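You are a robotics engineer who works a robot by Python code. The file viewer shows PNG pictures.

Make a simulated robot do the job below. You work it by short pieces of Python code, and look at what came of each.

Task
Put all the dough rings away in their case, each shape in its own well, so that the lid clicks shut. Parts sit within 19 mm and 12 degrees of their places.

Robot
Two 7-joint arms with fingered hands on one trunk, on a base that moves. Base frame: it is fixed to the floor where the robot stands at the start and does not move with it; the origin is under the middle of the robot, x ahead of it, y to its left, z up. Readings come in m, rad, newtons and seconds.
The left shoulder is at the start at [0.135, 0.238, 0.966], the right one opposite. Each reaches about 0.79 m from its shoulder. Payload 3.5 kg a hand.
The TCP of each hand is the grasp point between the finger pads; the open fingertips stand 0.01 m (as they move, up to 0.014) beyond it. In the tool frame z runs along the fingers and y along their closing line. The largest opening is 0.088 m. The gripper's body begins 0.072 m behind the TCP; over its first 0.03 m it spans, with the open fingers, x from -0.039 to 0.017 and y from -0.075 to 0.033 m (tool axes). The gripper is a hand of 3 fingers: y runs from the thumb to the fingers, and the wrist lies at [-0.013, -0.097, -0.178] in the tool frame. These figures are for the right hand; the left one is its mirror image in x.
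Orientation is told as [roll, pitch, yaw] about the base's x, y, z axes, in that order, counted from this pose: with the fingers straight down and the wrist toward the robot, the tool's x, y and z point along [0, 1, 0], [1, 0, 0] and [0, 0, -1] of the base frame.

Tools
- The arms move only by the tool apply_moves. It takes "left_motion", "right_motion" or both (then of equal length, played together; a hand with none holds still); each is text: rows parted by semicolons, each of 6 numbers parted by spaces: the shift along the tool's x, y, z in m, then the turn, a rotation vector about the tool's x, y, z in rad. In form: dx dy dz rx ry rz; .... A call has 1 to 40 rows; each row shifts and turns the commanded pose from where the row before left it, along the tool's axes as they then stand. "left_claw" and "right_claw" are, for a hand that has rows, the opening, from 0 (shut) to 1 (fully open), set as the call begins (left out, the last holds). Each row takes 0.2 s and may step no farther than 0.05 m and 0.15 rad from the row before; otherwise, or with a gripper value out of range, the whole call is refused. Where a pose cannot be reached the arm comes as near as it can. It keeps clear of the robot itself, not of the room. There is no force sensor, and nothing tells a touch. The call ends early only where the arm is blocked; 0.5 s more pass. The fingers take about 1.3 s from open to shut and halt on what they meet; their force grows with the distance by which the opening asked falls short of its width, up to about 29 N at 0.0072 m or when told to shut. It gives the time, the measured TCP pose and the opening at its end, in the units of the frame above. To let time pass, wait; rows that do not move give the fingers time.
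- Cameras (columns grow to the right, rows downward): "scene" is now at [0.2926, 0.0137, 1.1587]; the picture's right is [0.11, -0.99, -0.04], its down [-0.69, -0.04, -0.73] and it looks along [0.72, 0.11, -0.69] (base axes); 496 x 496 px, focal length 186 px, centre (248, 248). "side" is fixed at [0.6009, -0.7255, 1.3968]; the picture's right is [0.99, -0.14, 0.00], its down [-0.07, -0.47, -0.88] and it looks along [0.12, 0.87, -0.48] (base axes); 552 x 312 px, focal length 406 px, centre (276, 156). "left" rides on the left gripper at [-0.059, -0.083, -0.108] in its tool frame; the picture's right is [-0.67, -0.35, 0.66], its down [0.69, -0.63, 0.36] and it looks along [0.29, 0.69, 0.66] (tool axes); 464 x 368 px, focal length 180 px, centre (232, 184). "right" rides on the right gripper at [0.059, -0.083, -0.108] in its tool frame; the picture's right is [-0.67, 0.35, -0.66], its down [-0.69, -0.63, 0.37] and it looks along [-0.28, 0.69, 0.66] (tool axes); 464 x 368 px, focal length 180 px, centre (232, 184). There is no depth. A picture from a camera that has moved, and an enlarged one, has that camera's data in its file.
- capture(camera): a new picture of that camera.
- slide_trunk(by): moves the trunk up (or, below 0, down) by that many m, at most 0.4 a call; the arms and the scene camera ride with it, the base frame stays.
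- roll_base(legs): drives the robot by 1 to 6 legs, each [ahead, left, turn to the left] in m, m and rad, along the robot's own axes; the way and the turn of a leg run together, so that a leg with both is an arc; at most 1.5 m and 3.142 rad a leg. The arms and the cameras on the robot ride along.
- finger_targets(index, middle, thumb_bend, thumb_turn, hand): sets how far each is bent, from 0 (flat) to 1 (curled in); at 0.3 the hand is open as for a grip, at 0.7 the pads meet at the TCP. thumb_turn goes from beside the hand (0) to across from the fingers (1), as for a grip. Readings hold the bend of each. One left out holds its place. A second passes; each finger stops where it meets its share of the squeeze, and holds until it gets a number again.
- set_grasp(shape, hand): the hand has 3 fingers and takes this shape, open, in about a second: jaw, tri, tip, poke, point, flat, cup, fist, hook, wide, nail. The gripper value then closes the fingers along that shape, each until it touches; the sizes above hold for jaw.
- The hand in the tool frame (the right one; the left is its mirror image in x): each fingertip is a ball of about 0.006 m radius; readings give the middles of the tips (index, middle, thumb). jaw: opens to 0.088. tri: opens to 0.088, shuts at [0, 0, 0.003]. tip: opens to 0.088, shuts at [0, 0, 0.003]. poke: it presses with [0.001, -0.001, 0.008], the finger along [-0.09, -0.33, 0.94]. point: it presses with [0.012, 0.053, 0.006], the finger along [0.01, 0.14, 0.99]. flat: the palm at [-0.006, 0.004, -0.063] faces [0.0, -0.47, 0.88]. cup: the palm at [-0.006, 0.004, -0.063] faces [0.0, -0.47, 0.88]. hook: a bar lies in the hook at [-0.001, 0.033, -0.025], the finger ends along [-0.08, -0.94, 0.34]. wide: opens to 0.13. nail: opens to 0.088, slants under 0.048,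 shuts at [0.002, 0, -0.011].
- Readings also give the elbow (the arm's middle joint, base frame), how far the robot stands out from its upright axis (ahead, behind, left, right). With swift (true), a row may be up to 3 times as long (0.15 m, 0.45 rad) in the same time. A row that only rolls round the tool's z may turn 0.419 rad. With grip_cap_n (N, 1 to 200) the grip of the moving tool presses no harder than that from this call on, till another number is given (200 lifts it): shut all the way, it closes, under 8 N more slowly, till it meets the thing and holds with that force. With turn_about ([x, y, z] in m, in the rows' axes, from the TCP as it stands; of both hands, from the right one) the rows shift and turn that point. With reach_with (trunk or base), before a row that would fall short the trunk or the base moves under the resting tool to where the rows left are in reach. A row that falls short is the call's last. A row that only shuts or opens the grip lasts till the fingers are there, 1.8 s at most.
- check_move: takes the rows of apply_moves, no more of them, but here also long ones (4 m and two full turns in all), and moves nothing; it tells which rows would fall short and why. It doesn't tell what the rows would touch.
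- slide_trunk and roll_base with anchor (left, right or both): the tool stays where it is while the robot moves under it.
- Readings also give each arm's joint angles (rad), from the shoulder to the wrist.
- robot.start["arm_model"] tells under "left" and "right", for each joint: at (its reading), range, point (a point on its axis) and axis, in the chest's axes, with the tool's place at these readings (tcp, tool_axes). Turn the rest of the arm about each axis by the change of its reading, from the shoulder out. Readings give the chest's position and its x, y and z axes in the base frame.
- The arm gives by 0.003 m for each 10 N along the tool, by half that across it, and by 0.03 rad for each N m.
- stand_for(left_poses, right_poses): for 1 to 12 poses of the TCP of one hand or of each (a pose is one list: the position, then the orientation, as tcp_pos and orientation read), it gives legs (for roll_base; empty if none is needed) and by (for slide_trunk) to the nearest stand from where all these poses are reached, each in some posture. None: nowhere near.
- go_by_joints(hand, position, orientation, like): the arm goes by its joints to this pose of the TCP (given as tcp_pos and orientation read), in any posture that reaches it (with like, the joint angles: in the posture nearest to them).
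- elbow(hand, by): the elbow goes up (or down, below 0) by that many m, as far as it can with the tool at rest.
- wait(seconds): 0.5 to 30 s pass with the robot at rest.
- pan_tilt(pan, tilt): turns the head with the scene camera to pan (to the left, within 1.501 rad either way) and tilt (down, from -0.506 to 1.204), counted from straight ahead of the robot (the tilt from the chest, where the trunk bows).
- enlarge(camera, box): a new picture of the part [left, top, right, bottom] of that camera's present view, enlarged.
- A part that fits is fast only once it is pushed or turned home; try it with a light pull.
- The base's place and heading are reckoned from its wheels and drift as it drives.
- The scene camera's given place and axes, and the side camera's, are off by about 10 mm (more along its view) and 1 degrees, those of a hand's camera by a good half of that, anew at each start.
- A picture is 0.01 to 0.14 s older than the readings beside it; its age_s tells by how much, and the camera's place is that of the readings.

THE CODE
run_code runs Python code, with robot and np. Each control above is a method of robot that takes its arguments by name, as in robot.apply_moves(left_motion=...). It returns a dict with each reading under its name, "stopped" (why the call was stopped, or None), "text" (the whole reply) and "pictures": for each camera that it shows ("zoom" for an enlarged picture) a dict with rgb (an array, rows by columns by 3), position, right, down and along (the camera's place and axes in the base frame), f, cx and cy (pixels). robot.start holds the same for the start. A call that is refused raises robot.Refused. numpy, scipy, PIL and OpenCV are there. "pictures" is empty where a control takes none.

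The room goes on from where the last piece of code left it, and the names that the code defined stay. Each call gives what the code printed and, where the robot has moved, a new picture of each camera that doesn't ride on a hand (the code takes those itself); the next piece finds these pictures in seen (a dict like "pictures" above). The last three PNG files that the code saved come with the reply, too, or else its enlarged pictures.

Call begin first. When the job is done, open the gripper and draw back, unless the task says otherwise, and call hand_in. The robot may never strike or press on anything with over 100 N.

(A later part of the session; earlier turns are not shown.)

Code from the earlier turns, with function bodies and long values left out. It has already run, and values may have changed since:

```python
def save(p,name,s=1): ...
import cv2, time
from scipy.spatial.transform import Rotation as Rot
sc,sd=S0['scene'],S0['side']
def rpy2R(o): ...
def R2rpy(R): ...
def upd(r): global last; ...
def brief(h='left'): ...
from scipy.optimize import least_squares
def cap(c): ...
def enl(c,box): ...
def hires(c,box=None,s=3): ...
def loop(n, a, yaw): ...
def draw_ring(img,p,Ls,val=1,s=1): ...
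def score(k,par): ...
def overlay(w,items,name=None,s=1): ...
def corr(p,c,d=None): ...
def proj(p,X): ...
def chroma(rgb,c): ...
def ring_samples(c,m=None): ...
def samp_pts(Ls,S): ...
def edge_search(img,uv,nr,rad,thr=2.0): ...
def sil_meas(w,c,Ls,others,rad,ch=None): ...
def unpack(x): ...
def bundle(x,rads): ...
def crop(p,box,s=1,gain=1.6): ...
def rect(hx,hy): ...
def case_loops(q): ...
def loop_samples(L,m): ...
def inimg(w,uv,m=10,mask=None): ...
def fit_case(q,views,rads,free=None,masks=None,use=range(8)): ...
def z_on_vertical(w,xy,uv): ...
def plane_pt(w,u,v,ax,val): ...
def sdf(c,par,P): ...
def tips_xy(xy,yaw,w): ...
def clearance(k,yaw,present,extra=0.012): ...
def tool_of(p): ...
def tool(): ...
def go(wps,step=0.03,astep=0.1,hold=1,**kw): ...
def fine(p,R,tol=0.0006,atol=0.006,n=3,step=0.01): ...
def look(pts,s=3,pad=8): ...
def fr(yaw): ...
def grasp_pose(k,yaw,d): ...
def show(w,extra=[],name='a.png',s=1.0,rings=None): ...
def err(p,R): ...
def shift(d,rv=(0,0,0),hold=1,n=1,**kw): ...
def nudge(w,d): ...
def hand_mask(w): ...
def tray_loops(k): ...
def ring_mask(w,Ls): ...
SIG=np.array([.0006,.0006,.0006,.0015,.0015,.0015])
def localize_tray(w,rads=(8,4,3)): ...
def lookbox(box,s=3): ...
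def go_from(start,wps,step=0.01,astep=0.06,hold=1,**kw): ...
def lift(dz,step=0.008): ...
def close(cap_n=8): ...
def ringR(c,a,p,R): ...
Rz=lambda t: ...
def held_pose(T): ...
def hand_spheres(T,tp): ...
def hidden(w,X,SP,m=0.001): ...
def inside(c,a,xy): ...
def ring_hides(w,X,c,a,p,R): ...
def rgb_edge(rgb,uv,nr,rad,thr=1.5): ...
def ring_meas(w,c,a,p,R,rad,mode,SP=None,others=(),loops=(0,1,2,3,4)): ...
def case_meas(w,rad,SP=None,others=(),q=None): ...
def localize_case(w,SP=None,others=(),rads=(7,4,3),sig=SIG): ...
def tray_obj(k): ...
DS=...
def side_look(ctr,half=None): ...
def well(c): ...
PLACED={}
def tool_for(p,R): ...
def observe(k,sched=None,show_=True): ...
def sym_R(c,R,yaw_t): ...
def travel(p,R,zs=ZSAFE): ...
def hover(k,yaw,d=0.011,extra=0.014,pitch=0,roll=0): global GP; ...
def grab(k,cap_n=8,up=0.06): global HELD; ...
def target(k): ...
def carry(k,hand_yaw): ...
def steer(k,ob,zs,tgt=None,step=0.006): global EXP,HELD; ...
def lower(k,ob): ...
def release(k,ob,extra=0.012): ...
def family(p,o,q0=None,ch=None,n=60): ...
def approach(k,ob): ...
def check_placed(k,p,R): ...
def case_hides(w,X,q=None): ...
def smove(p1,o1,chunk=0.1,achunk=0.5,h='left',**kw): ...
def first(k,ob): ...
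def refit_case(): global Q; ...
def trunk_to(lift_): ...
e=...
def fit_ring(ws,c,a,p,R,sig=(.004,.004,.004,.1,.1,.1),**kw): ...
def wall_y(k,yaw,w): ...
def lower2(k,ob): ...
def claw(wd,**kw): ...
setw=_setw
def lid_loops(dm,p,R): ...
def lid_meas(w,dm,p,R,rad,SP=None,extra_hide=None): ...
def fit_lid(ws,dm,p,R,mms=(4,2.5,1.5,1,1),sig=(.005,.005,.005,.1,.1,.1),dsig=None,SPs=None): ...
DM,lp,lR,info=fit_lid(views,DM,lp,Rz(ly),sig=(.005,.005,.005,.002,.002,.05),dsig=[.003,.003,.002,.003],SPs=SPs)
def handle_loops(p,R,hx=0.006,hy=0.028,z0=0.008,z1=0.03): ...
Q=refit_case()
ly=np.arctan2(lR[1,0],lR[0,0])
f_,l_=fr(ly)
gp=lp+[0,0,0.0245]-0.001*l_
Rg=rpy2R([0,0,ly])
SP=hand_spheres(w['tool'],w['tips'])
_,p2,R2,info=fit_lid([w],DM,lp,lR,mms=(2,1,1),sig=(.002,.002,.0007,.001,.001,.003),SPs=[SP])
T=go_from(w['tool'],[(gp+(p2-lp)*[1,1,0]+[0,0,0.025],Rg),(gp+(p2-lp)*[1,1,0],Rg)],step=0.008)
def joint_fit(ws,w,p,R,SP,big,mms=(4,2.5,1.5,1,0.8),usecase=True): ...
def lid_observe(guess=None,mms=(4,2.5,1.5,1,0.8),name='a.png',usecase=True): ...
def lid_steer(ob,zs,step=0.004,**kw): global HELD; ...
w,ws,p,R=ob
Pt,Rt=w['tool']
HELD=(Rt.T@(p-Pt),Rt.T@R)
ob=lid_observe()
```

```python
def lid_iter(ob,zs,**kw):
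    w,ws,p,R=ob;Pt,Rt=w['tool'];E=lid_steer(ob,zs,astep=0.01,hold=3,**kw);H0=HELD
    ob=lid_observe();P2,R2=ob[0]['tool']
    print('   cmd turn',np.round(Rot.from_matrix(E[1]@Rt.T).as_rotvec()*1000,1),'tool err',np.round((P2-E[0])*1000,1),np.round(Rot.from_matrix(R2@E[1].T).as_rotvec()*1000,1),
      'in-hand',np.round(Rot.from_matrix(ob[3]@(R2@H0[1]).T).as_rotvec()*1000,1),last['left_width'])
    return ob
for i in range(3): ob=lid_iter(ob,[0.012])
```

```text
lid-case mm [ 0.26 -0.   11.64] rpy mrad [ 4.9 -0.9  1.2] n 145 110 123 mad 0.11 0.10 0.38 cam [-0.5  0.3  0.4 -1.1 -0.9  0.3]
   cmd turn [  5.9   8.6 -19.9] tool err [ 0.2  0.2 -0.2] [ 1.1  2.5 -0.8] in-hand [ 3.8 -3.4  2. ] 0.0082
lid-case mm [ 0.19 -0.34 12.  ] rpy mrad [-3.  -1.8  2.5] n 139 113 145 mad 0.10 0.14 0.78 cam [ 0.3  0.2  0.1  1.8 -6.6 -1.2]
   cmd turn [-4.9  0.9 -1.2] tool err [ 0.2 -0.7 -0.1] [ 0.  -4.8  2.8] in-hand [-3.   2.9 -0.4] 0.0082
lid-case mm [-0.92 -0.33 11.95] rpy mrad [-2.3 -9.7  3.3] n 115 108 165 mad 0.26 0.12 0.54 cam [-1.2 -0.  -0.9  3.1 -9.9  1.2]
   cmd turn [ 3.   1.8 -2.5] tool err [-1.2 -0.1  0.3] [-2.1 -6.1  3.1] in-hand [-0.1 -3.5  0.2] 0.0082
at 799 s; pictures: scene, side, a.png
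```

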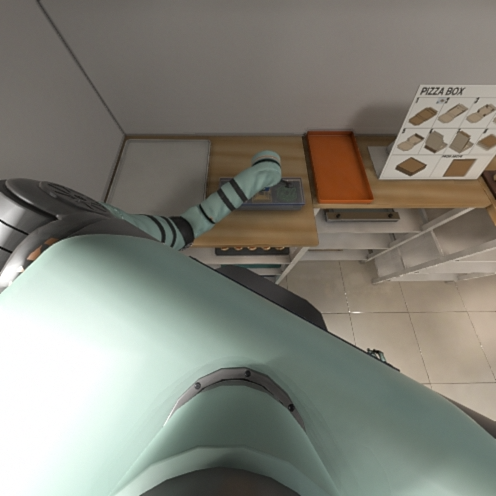

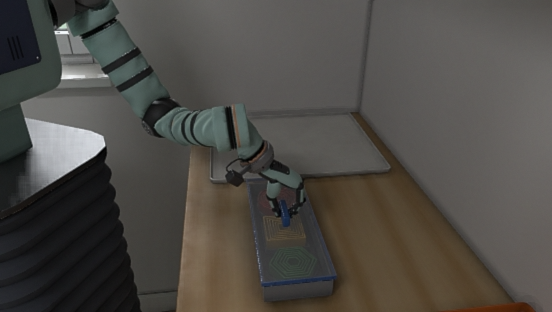

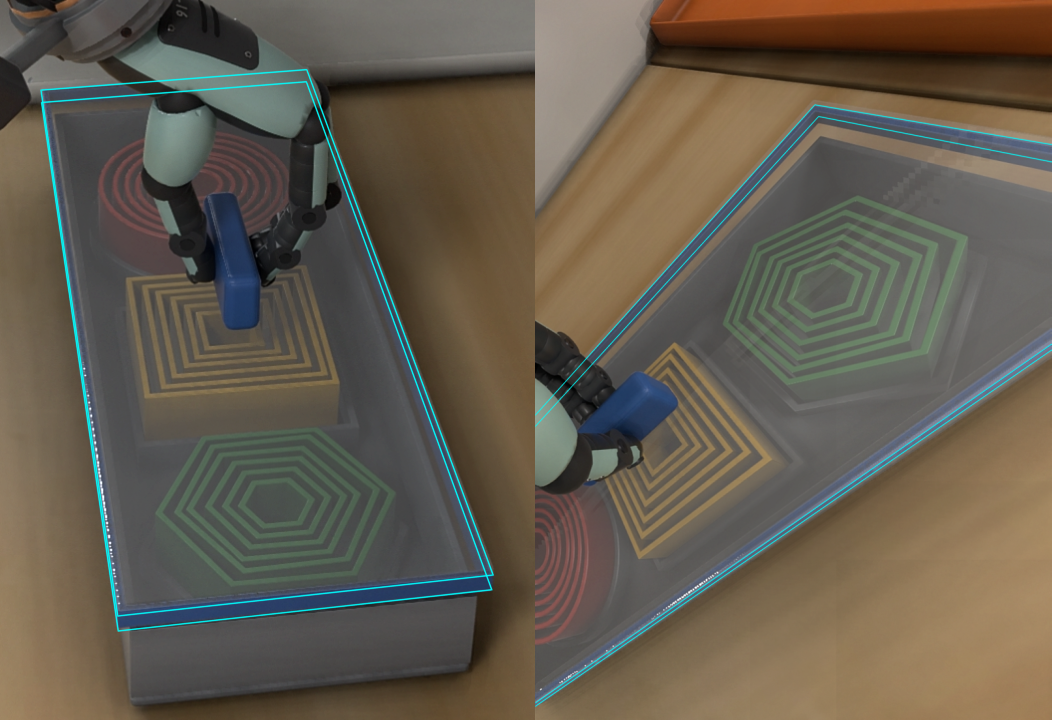

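```python
_lo=lid_observe
def lid_observe(guess=None,mms=(3,2,1.2,0.8,0.8),name='a.png',usecase=False): return _lo(guess,mms,name,usecase)
ob=lid_observe()
ob=lid_iter(ob,[0.0095])
def corner_off(ob):
    p,R=ob[2],ob[3];C=np.c_[rect(Q[3],Q[4]),np.zeros(4)]
    d=(C@R.T+p)-(C@Rz(Q[2]).T+np.r_[Q[:2],Q[6]-DM[3]]);print('   corners mm',np.round(d*1000,1).tolist());return d
corner_off(ob)
```

```text
lid-case mm [-0.96 -0.75 12.74] rpy mrad [-3.4  1.3  2.4] n 137 112 0 mad 0.11 0.11 0.00 cam [ 0.1  0.1  0.7  0.7  0.2 -0.3]
lid-case mm [-0.06  0.88  9.  ] rpy mrad [3.6 0.6 2.4] n 149 116 0 mad 0.08 0.10 0.00 cam [ 0.1 -0.6  0.3  0.2 -0.  -0.4]
   cmd turn [ 3.4 -1.3 -2.4] tool err [-0.1  0.8 -0.5] [5.9 0.4 2.6] in-hand [-2.3  0.2 -0.2] 0.0082
   corners mm [[-0.4, 1.0, 9.5], [-0.4, 0.7, 9.6], [0.3, 0.7, 8.5], [0.3, 1.0, 8.4]]
at 800 s; pictures: scene, side, a.png
```

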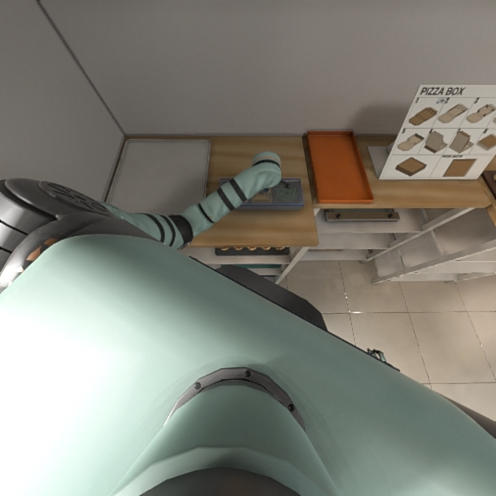

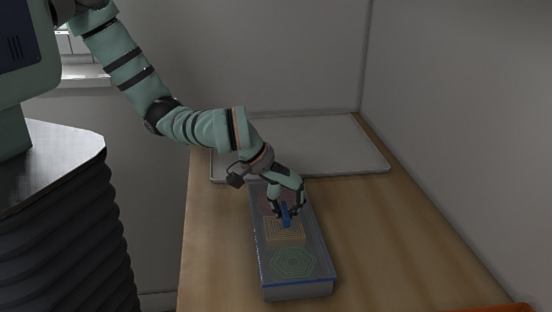

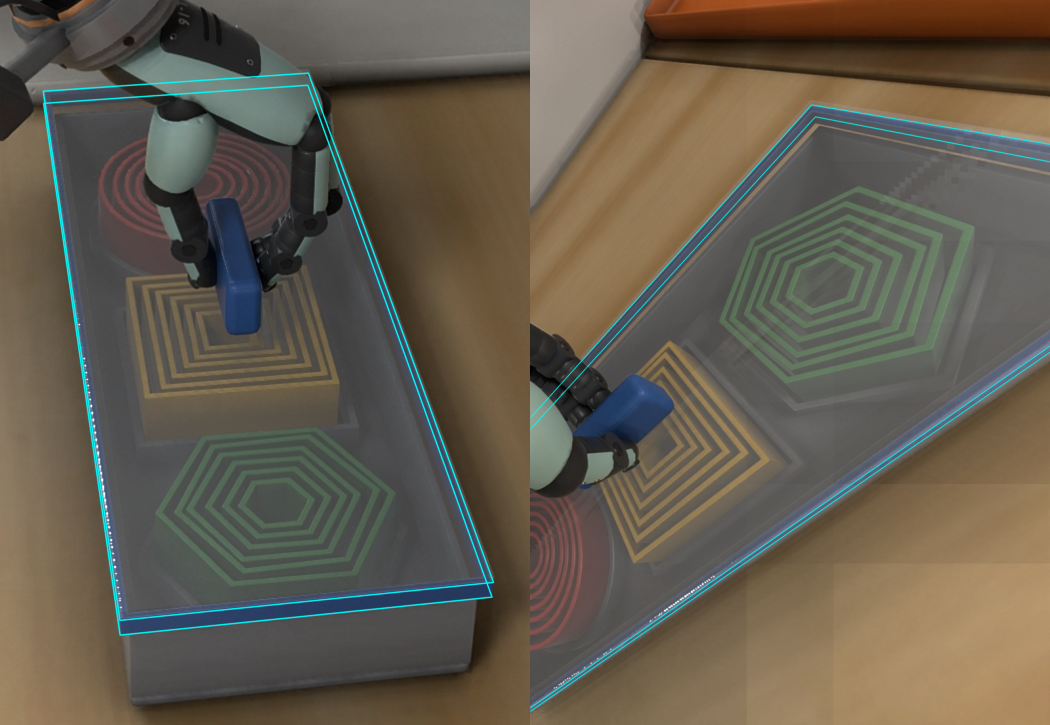

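```python
def sethold(ob):
    global HELD
    Pt,Rt=ob[0]['tool'];HELD=(Rt.T@(ob[2]-Pt),Rt.T@ob[3])
sethold(ob);shift([0,-0.0007,-0.0012],hold=2);ob=lid_observe();d=corner_off(ob)
if np.abs(d[:,:2]).max()<0.0009:
    sethold(ob);shift([0,0,-0.004],n=2,hold=2);ob=lid_observe();d=corner_off(ob)
```

```text
lid-case mm [-0.2  -0.46  7.94] rpy mrad [4.2 0.5 2.2] n 147 111 0 mad 0.09 0.11 0.00 cam [ 1.2 -0.9  0.3  0.6 -0.9 -0.3]
   corners mm [[-0.5, -0.3, 8.6], [-0.5, -0.6, 8.6], [0.1, -0.6, 7.3], [0.1, -0.3, 7.3]]
lid-case mm [-0.55  0.27  4.1 ] rpy mrad [14.7 24.4  1.7] n 116 75 0 mad 0.08 0.14 0.00 cam [-0.1 -1.   0.5  0.1 -0.4 -0.4]
   corners mm [[-0.8, 0.4, 5.0], [-0.7, 0.2, 7.8], [-0.3, 0.2, 3.2], [-0.4, 0.4, 0.4]]
at 802 s; pictures: scene, side, a.png
```

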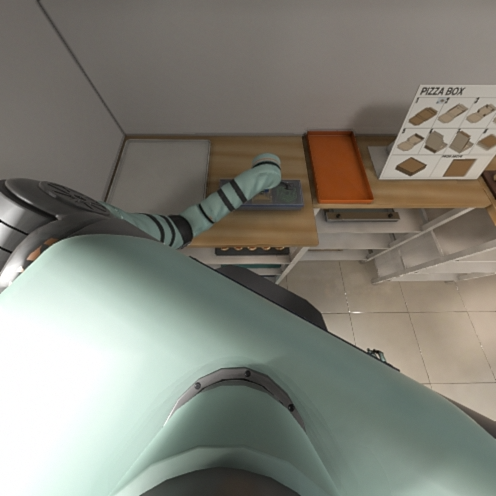

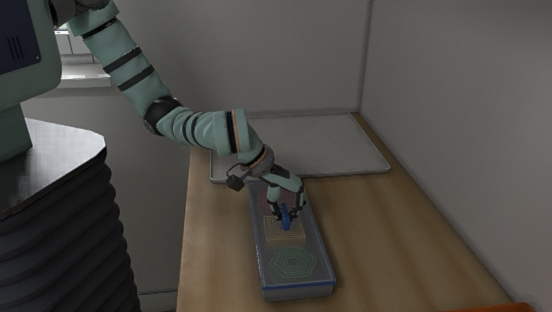

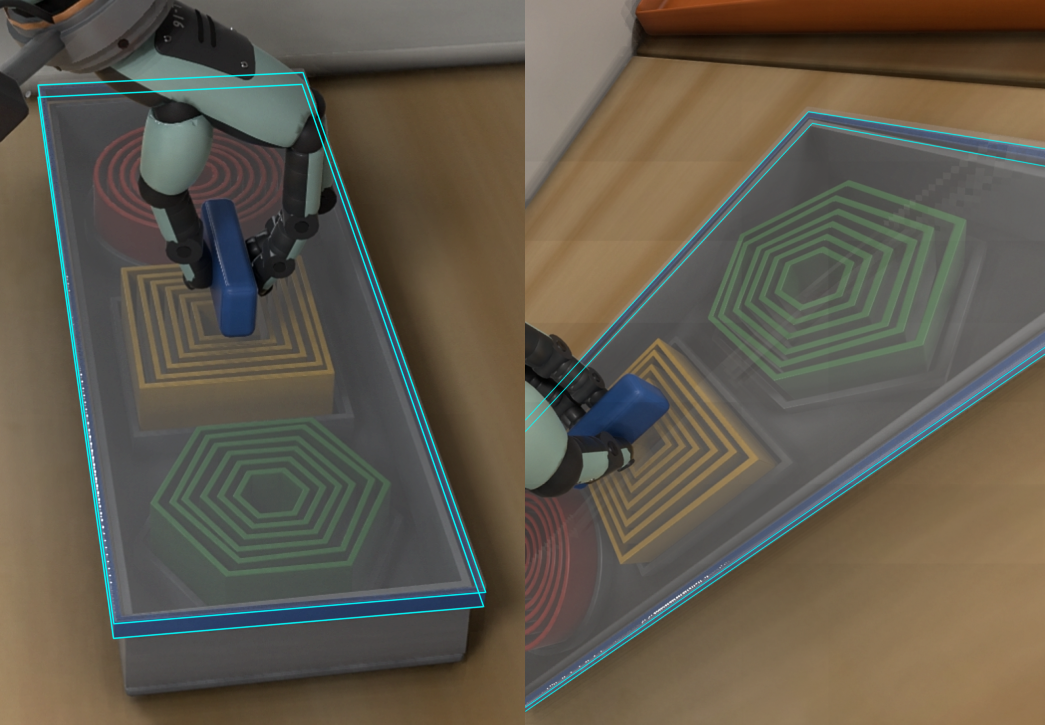

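```python
P2,R2=ob[0]['tool'];print('in-hand turn',Rot.from_matrix(ob[3]@(R2@HELD[1]).T).as_rotvec()*1000,(ob[2]-held_pose((P2,R2))[0])*1000,R2rpy(R2))
def zoom_at(c,X,half,w0=None):
    b=cap(c);uv=proj(b if c!='side' else nudge(b,DS),X);asp=b['rgb'].shape[0]/b['rgb'].shape[1]
    return enl(c,[uv[0]-half,uv[1]-half*asp,uv[0]+half,uv[1]+half*asp])
def big(z,box=None,s=2,g=1.7): 
    im=z['rgb'] if box is None else z['rgb'][box[1]:box[3],box[0]:box[2]]
    return cv2.resize(np.clip(im*float(g),0,255).astype(np.uint8),None,fx=s,fy=s,interpolation=cv2.INTER_CUBIC)
z=zoom_at('side',[Q[0],Q[1]+0.155,0.9],46);A=big(z,[80,90,480,220],3)
z=zoom_at('side',[Q[0],Q[1]-0.155,0.9],46);B=big(z,[30,90,530,220],2.4)
save({'rgb':np.vstack([A,B])},'a.png')
z=zoom_at('scene',[Q[0],Q[1],0.9],46);save({'rgb':big(z,[0,130,496,370],2.4)},'b.png')
```

```text
in-hand turn [10.161  24.3313  0.4227] [-0.3804  0.2711 -0.2256] [ 0.0423  0.019  -0.0115]
at 802 s; pictures: a.png, b.png
```

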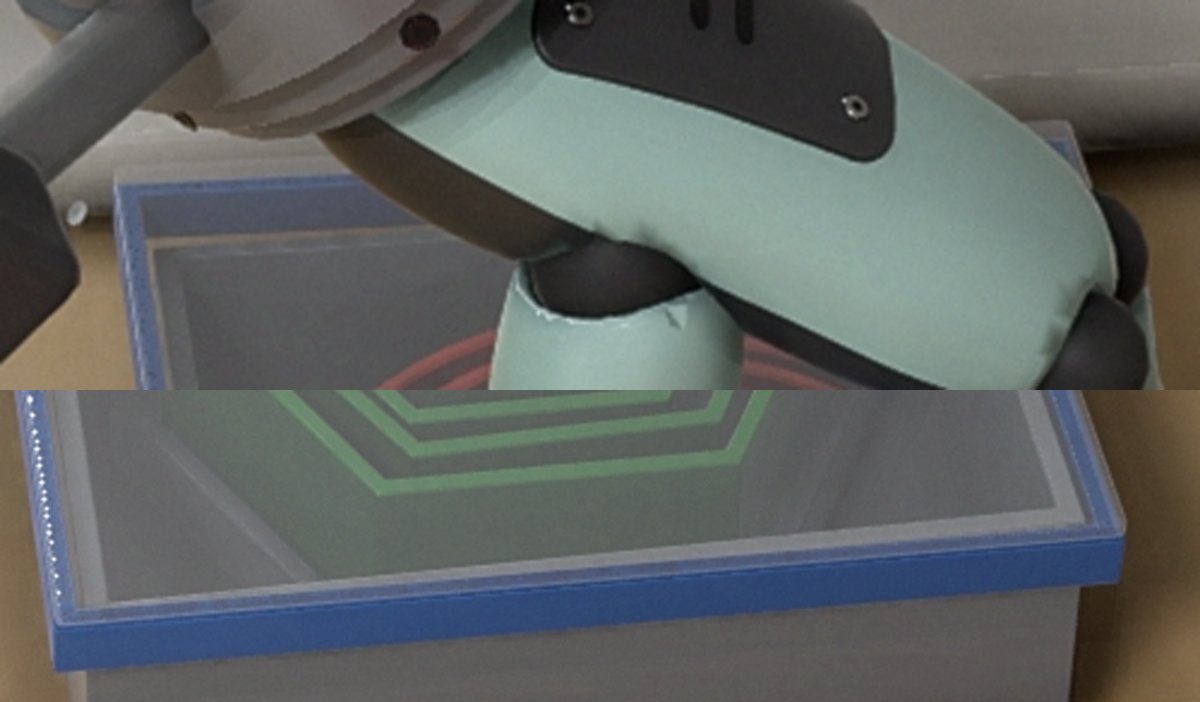

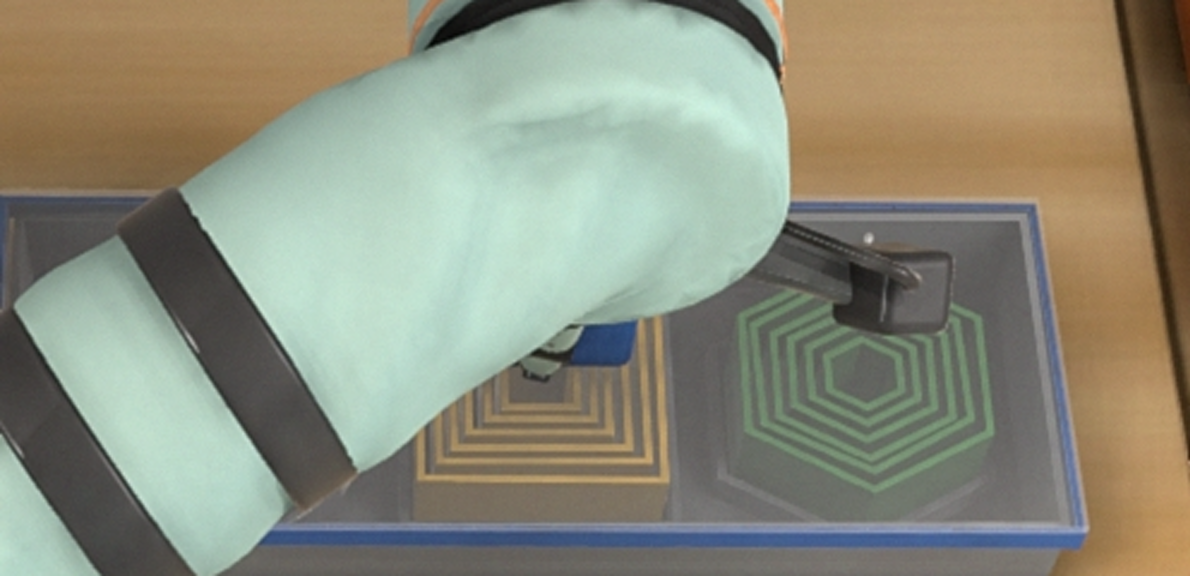

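```python
sethold(ob);shift([0,0.0003,-0.003],n=2,hold=2);ob=lid_observe();d=corner_off(ob)
P2,R2=ob[0]['tool'];print('in-hand turn',Rot.from_matrix(ob[3]@(R2@HELD[1]).T).as_rotvec()*1000,(ob[2]-held_pose((P2,R2))[0])*1000,R2rpy(R2))
z=zoom_at('side',[Q[0],Q[1]+0.155,0.9],46);A=big(z,[80,90,480,220],3)
z=zoom_at('side',[Q[0],Q[1]-0.155,0.9],46);B=big(z,[30,90,530,220],2.4)
save({'rgb':np.vstack([A,B])},'a.png')
```

```text
lid-case mm [-0.57  0.34  1.4 ] rpy mrad [ 1.8 11.1 -0.2] n 121 79 0 mad 0.07 0.12 0.00 cam [ 0.4 -0.1 -0.1  0.7 -0.4 -1.3]
   corners mm [[-0.5, 0.3, 1.0], [-0.5, 0.4, 2.3], [-0.6, 0.4, 1.7], [-0.6, 0.3, 0.5]]
in-hand turn [-13.6781 -13.2553  -3.1789] [ 0.3063 -0.5856  0.0068] [ 0.0432  0.019  -0.01  ]
at 803 s; pictures: scene, side, a.png
```

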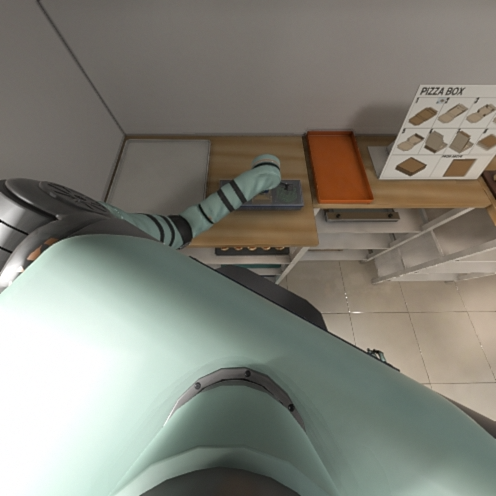

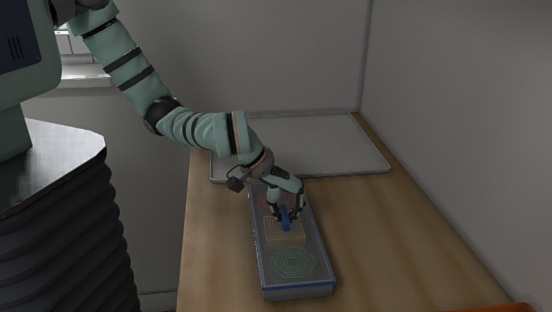

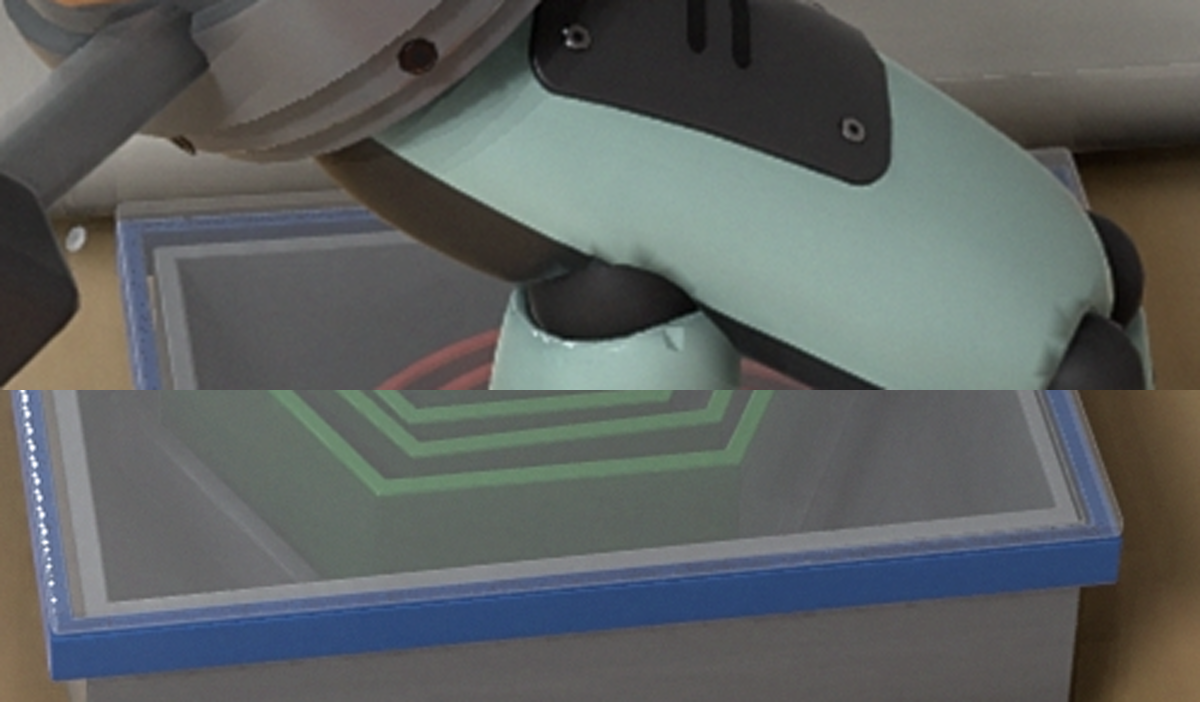

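```python
G0=(np.r_[Q[:2],Q[6]-DM[3]+0.0005],Rz(Q[2]))
z0=tool()[0][2]
for dz in(-0.002,-0.003):
    shift([0,0,dz],n=2,hold=3);ob=lid_observe(G0);d=corner_off(ob);print('   tool dz',round((ob[0]['tool'][0][2]-z0)*1000,1),last['left_width'],last['left_fingertips'])
shift([0,0,0.003],n=2,hold=1);claw(0.04);lift(0.045);upd(robot.wait(seconds=0.5))
ob=lid_observe(G0);d=corner_off(ob)
```

```text
lid-case mm [-0.09 -0.09  1.04] rpy mrad [ 3.1  0.5 -1.3] n 117 77 0 mad 0.10 0.21 0.00 cam [ 0.1 -0.6  0.6  0.2 -2.2 -0. ]
   corners mm [[0.1, -0.2, 1.5], [0.1, -0.0, 1.6], [-0.3, -0.0, 0.6], [-0.3, -0.2, 0.5]]
   tool dz -0.9 0.0075 [[-0.0063, 0.0105, 0.0032], [0.0088, 0.0098, 0.0027], [-0.0012, -0.011, 0.0037]]
lid-case mm [-0.1  -0.4   1.38] rpy mrad [ 2.9  2.2 -1.2] n 108 77 0 mad 0.15 0.17 0.00 cam [ 0.2 -1.7  1.1  0.2 -0.6  0.4]
   corners mm [[0.1, -0.5, 1.7], [0.1, -0.3, 1.9], [-0.3, -0.3, 1.1], [-0.3, -0.5, 0.8]]
   tool dz -1.1 0.0077 [[-0.0063, 0.0105, 0.0032], [0.0088, 0.0098, 0.0027], [0.0001, -0.0112, 0.003]]
lid-case mm [-0.07 -0.34  0.61] rpy mrad [-0.9 -0.1 -1.6] n 141 104 0 mad 0.10 0.10 0.00 cam [ 0.3  1.4  1.7 -0.7 -0.8 -0.8]
   corners mm [[0.2, -0.4, 0.5], [0.2, -0.2, 0.5], [-0.3, -0.2, 0.7], [-0.3, -0.4, 0.8]]
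at 809 s; pictures: scene, side, a.png
```

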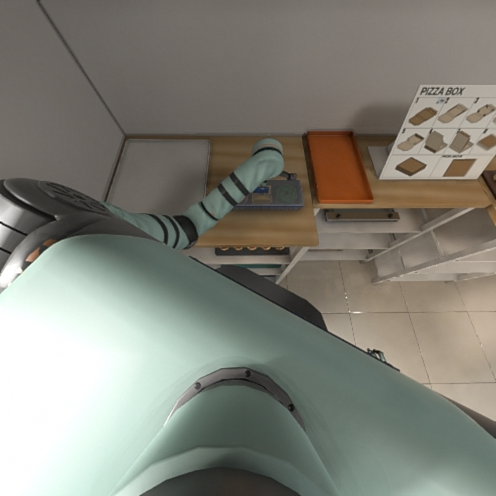

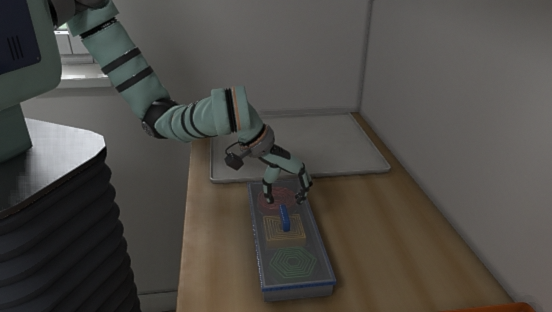

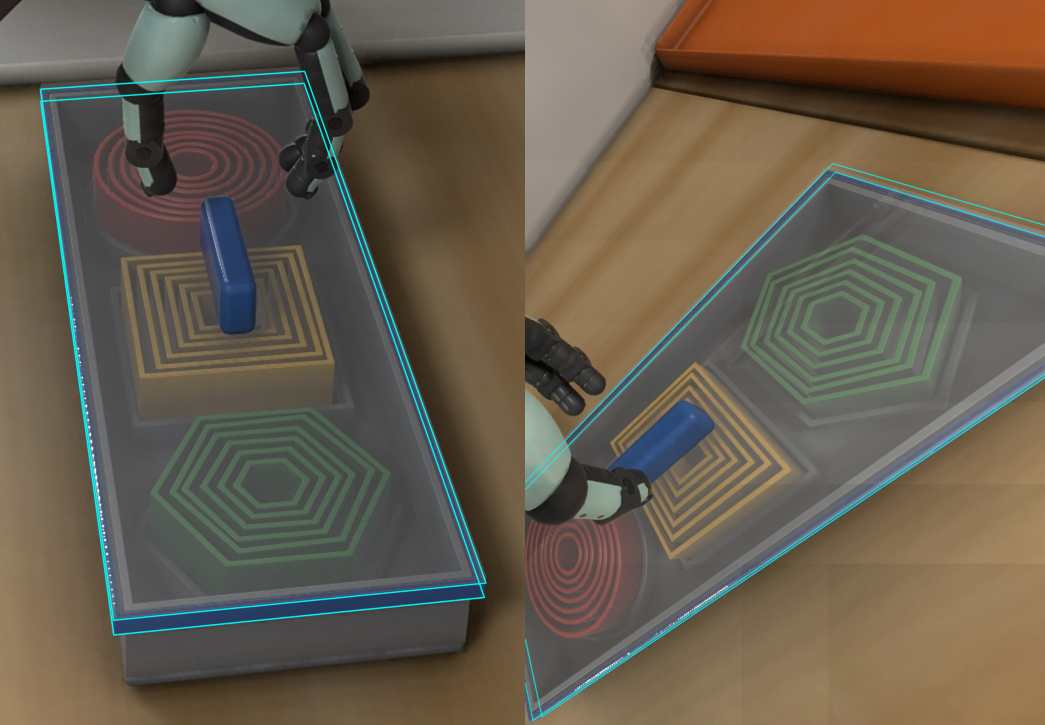

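```python
def edge_track():
    z=nudge(zoom_at('side',[Q[0],Q[1]-0.157,0.88],46),DS);rgb=z['rgb'].astype(np.float32);out=[]
    for y,zz,img,sgn in((Q[1]-DM[1],Q[6]-DM[3],rgb[...,2]-rgb[...,0],1),(Q[1]-Q[4],0.8635,rgb[...,2],1)):
        X=np.array([[Q[0]+dx,y,zz] for dx in np.linspace(-0.05,0.05,41)]);uv=proj(z,X);dn=proj(z,X-[0,0,0.001])-uv;k=np.linalg.norm(dn,axis=1)
        off,good=edge_search(img,uv,dn/k[:,None],16,1.0);h=-off/k
        out.append((round(float(np.median(h[:20])),2),round(float(np.median(h[20:])),2)))
    return out,z
print('before',edge_track()[0])
gp=np.r_[Q[:2],Q[6]-DM[3]+0.0006+0.0235]-[0,0.001,0];Rg=rpy2R([0,0,Q[2]])
go_from(ob[0]['tool'],[(gp+[0,0,0.03],Rg),(gp,Rg)],step=0.008)
print(close(25),last['left_fingertips']);z0=tool()[0][2];print('gripped',edge_track()[0])
tot=0
for dz in(0.004,0.003,0.002,0.002):
    shift([0,0,-dz],n=2,hold=3);tot+=dz;print(round(tot*1000),'tool dz',round((tool()[0][2]-z0)*1000,1),edge_track()[0],last['left_width'],last['left_fingertips'])
    if last.get('stopped'):break
back=z0-tool()[0][2]
shift([0,0,tot-max(back,0)],n=3,hold=2);e,z=edge_track();print('eased',round((tool()[0][2]-z0)*1000,1),e)
save({'rgb':big(z,None,2)},'a.png')
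```

```text
Traceback (most recent call last):
  File "code75", line 9, in <module>
    print('before',edge_track()[0])
                   ~~~~~~~~~~^^
  File "code75", line 3, in edge_track
    z=nudge(zoom_at('side',[Q[0],Q[1]-0.157,0.88],46),DS);rgb=z['rgb'].astype(np.float32);out=[]
            ~~~~~~~^^^^^^^^^^^^^^^^^^^^^^^^^^^^^^^^^^
  File "code72", line 5, in zoom_at
    return enl(c,[uv[0]-half,uv[1]-half*asp,uv[0]+half,uv[1]+half*asp])
  File "code7", line 26, in enl
    def enl(c,box): return robot.enlarge(camera=c,box=[int(b) for b in box])['pictures']['zoom']
                           ~~~~~~~~~~~~~^^^^^^^^^^^^^^^^^^^^^^^^^^^^^^^^^^^^
Refused: 318 is not a number from 0 to 312
at 809 s; pictures: none, as the robot has not moved
```

```python
def edge_track():
    z=nudge(enl('side',[252,258,344,310]),DS);rgb=z['rgb'].astype(np.float32);out=[]
    for y,zz,img,sgn in((Q[1]-DM[1],Q[6]-DM[3],rgb[...,2]-rgb[...,0],1),(Q[1]-Q[4],0.8635,rgb[...,2],1)):
        X=np.array([[Q[0]+dx,y,zz] for dx in np.linspace(-0.05,0.05,41)]);uv=proj(z,X);dn=proj(z,X-[0,0,0.001])-uv;k=np.linalg.norm(dn,axis=1)
        off,good=edge_search(img,uv,dn/k[:,None],16,1.0);h=-off/k
        out.append((round(float(np.median(h[:20])),2),round(float(np.median(h[20:])),2)))
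    return out,z
print('before',edge_track()[0])
gp=np.r_[Q[:2],Q[6]-DM[3]+0.0006+0.0235]-[0,0.001,0];Rg=rpy2R([0,0,Q[2]])
go_from(ob[0]['tool'],[(gp+[0,0,0.03],Rg),(gp,Rg)],step=0.008)
print(close(25),last['left_fingertips']);z0=tool()[0][2];print('gripped',edge_track()[0])
tot=0
for dz in(0.004,0.003,0.002,0.002):
    shift([0,0,-dz],n=2,hold=3);tot+=dz;print(round(tot*1000),'tool dz',round((tool()[0][2]-z0)*1000,1),edge_track()[0],last['left_width'],last['left_fingertips'])
    if last.get('stopped'):break
back=z0-tool()[0][2]
if not last.get('stopped'):shift([0,0,tot-max(back,0)],n=3,hold=2)
e,z=edge_track();print('eased',round((tool()[0][2]-z0)*1000,1),e)
save({'rgb':big(z,None,2)},'a.png')
```

```text
before [(0.44, 0.35), (0.55, 0.56)]
0.0071 [[-0.0053, 0.0096, 0.0024], [0.0108, 0.009, 0.004], [-0.0001, -0.0116, 0.0018]]
gripped [(0.46, 0.36), (0.56, 0.56)]
4 tool dz -0.9 [(0.45, 0.35), (0.55, 0.54)] 0.0071 [[-0.0053, 0.0096, 0.0024], [0.0108, 0.009, 0.004], [-0.0001, -0.0116, 0.0018]]
7 tool dz -1.2 [(0.43, 0.34), (0.55, 0.55)] 0.0071 [[-0.0053, 0.0096, 0.0024], [0.0108, 0.009, 0.004], [-0.0001, -0.0116, 0.0018]]
9 tool dz -1.4 [(0.44, 0.35), (0.55, 0.55)] 0.0072 [[-0.0053, 0.0096, 0.0024], [0.0108, 0.009, 0.004], [-0.0001, -0.0116, 0.0018]]
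11 tool dz -1.2 [(0.44, 0.34), (0.56, 0.55)] 0.0072 [[-0.0053, 0.0096, 0.0024], [0.0108, 0.009, 0.004], [0.0019, -0.0114, 0.0031]]
eased -0.8 [(0.45, 0.35), (0.56, 0.56)]
at 819 s; pictures: scene, side, a.png
```

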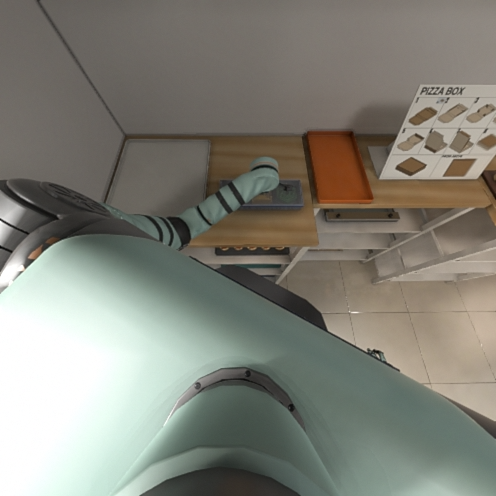

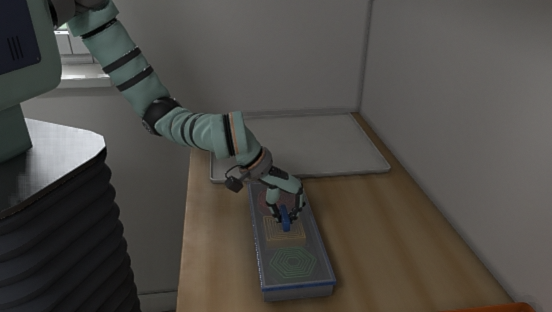

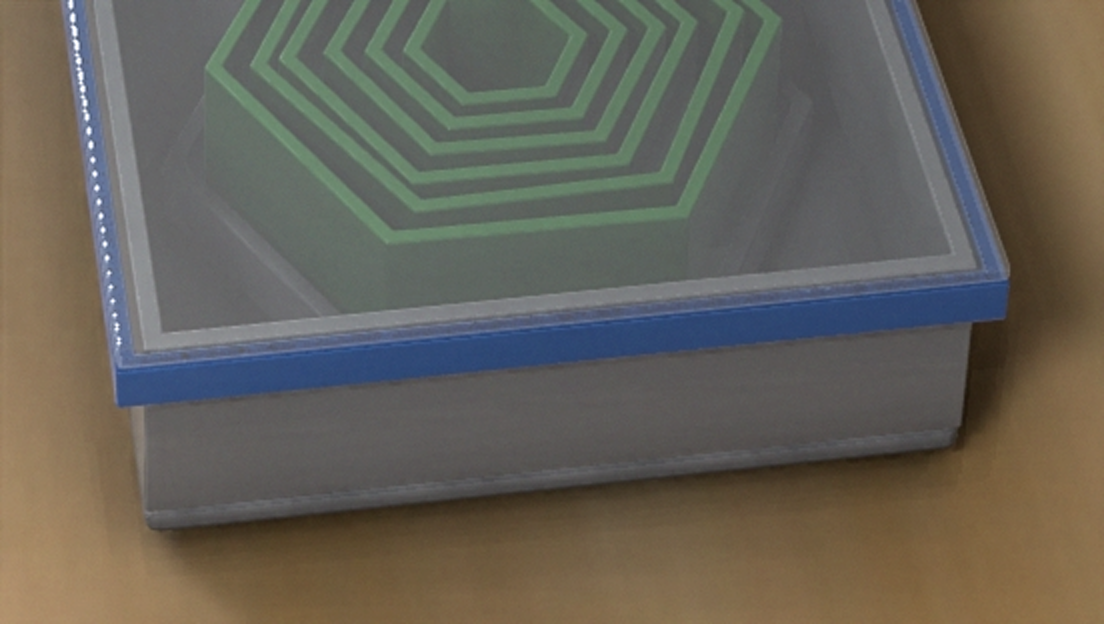

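```python
up=0
for dz in(0.001,0.001,0.001,0.001):
    shift([0,0,dz],hold=3);up+=dz;e,z=edge_track();print(round(up*1000),'tool dz',round((tool()[0][2]-z0)*1000,1),e)
    if min(e[0])>1.5:break
save({'rgb':big(z,None,2)},'a.png')
```

```text
1 tool dz -0.7 [(0.45, 0.34), (0.56, 0.56)]
2 tool dz -0.4 [(0.45, 0.34), (0.56, 0.55)]
3 tool dz 0.3 [(0.45, 0.35), (0.56, 0.57)]
4 tool dz 0.7 [(0.88, 0.69), (1.01, 0.94)]
at 822 s; pictures: scene, side, a.png
```

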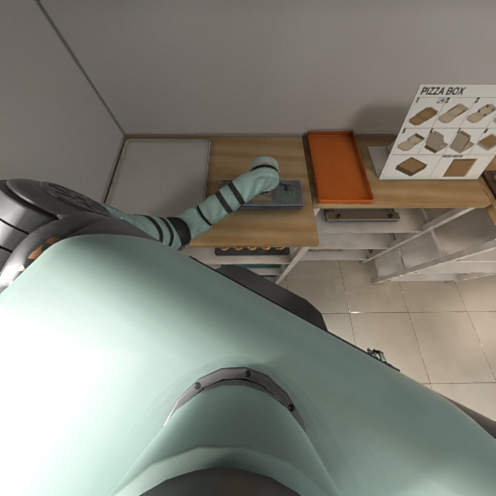

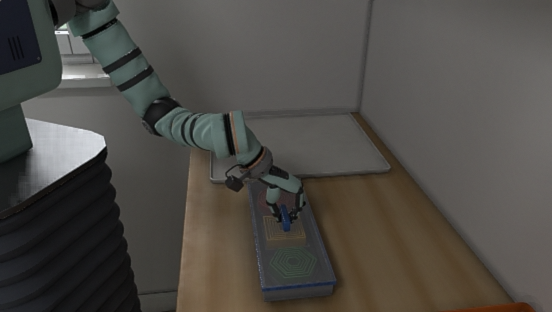

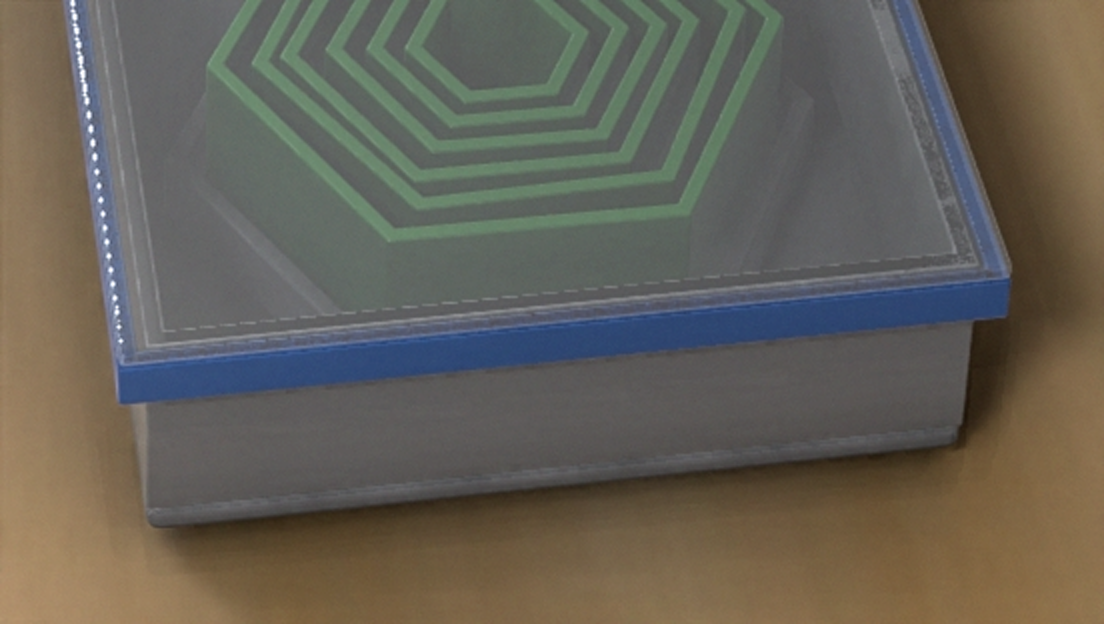

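```python
shift([0,0,-0.004],n=3,hold=2);print(edge_track()[0])
shift([0,0,-0.005],n=3,hold=3);print(edge_track()[0])
shift([0,0,0.007],n=3,hold=2);print(edge_track()[0])
claw(0.05);lift(0.07);claw(0.088);print('released',edge_track()[0])
travel([0.80,0.03,1.03],[0,0,-0.1]);upd(robot.wait(seconds=0.5))
wf=lookbox([230,60,464,368],3)
smove([0.70,0.20,1.03],[0,0,0.5]);smove([0.68,0.25,1.08],[0,0,0.5]);brief()
upd(robot.wait(seconds=1));print('final',edge_track()[0])
fs=hires('side',[200,100,430,312],4);save({'rgb':np.clip(fs['rgb']*1.5,0,255)},'a.png')
z=zoom_at('scene',[Q[0],Q[1],0.9],50);save({'rgb':big(z,[0,120,496,380],2.2,1.4)},'b.png')
pr=cap('right');uv=proj(pr,[0.6,0.32,0.62]);print(uv,(np.array([0.6,0.32,0.62])-pr['position'])@pr['along'])
save(pr,'c.png',2)
```

```text
[(0.72, 0.65), (0.83, 0.86)]
[(0.71, 0.64), (0.83, 0.83)]
[(0.71, 0.62), (0.83, 0.86)]
released [(0.71, 0.65), (0.84, 0.85)]
left p [0.6806, 0.2516, 1.0794] o [-0.004, -0.003, 0.499] w 0.0877 elb [0.414, 0.2594, 1.0334] q [0.058, 0.4, 0.623, 2.37, 1.26, -2.773, 1.689] out [0.326, 0.26, 0.553, 0.483]
final [(0.71, 0.65), (0.84, 0.86)]
[-4480.3225 -3840.5681] 0.02611967000000006
at 839 s; pictures: scene, side, a.png, b.png, c.png
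```

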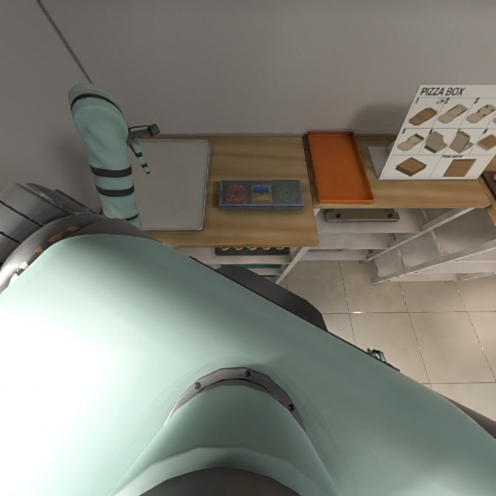

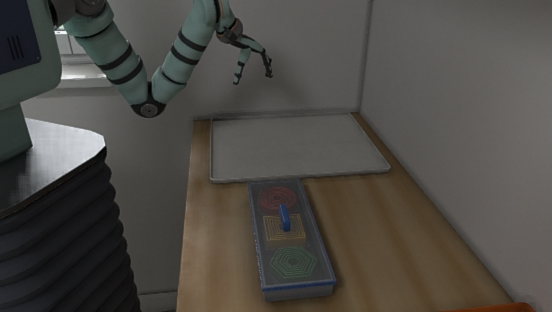

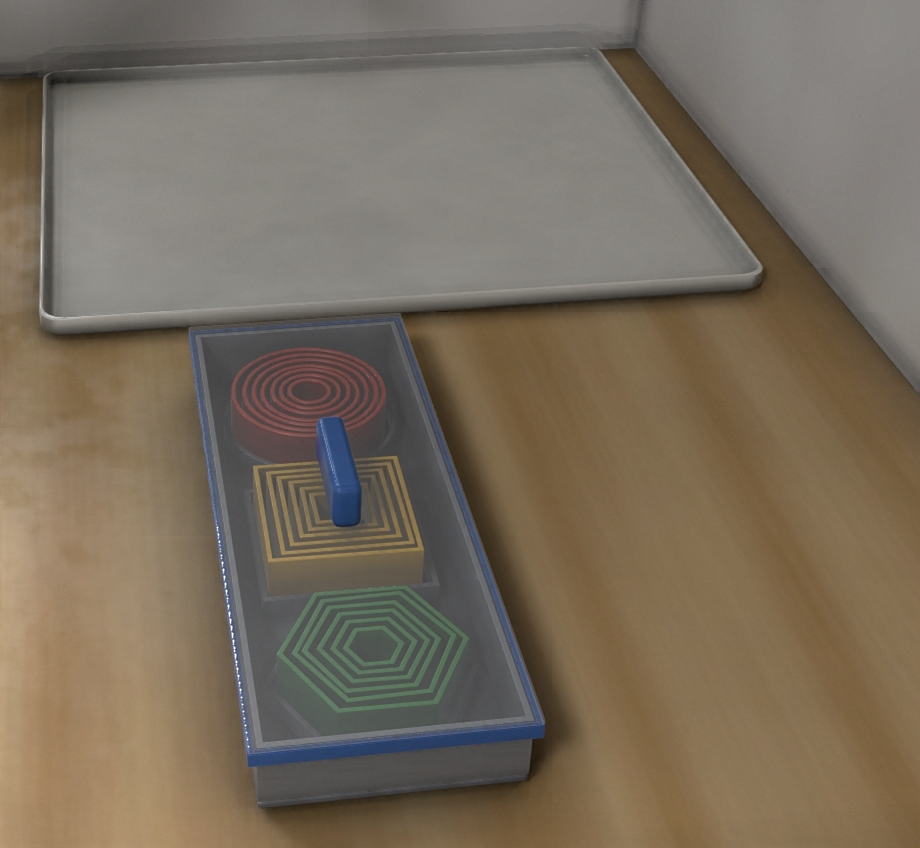

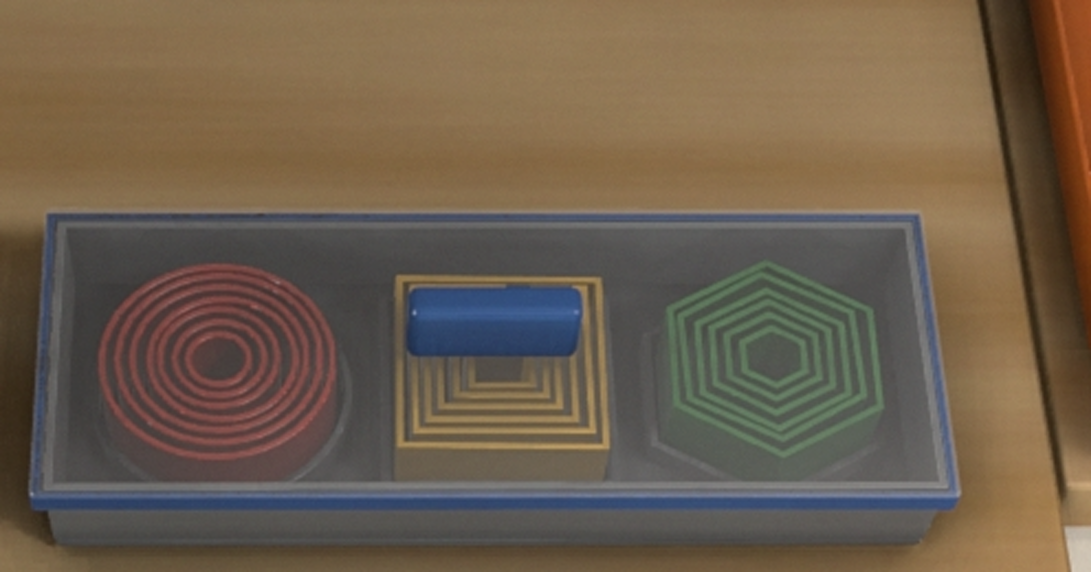

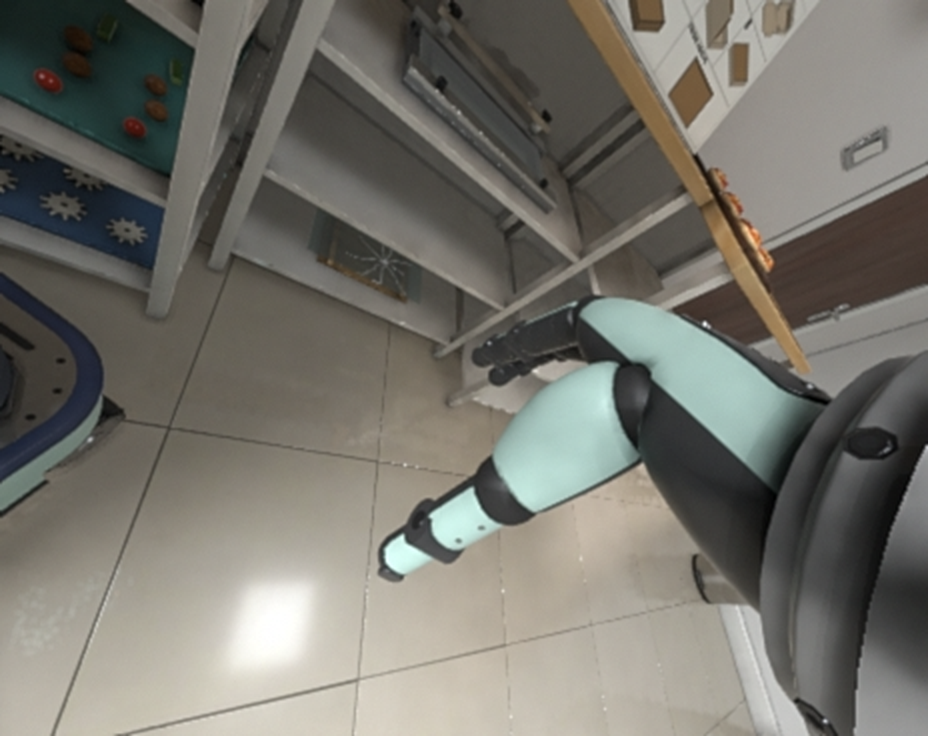

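```python
smove([0.70,0.15,1.06],[0,0,0.1])
upd(robot.roll_base(legs=[[-0.2*np.cos(0.507),-0.2*np.sin(0.507),0]]));brief()
upd(robot.slide_trunk(by=-0.06));upd(robot.pan_tilt(pan=0.85,tilt=0.8))
b=cap('scene');uv=proj(b,[0.62,0.32,0.6]);print(uv)
z=enl('scene',[uv[0]-50,uv[1]-50,uv[0]+50,uv[1]+50]);save({'rgb':big(z,None,1.5,1.3)},'a.png')
print(edge_track()[0])
```

```text
left p [0.4994, 0.1503, 1.0599] o [-0.001, -0.006, 0.102] w 0.0877 elb [0.2291, 0.2689, 1.0383] q [0.065, 0.464, 0.326, 2.327, 1.122, -2.409, 1.426] out [0.404, 0.261, 0.46, 0.483]
[229.1083 268.5831]
[(0.71, 0.63), (0.83, 0.86)]
at 846 s; pictures: scene, side, a.png
```

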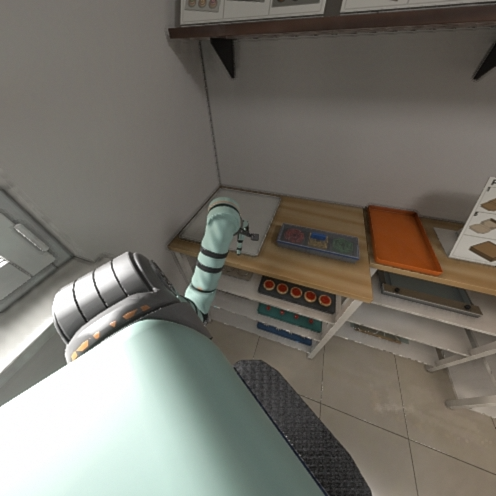

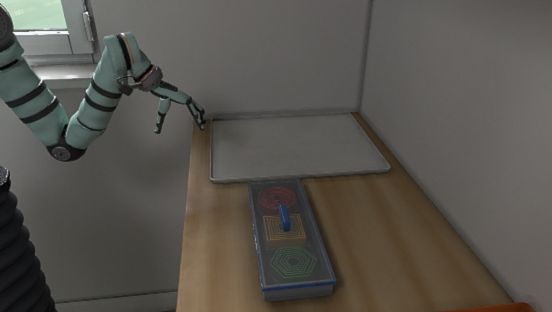

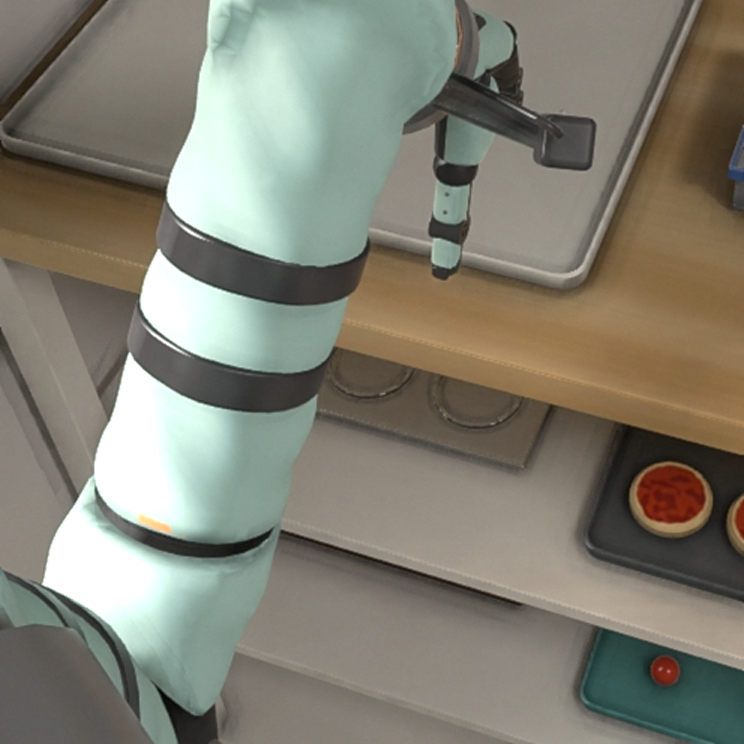

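Request:
hand_in()

```text
Handed in.
```

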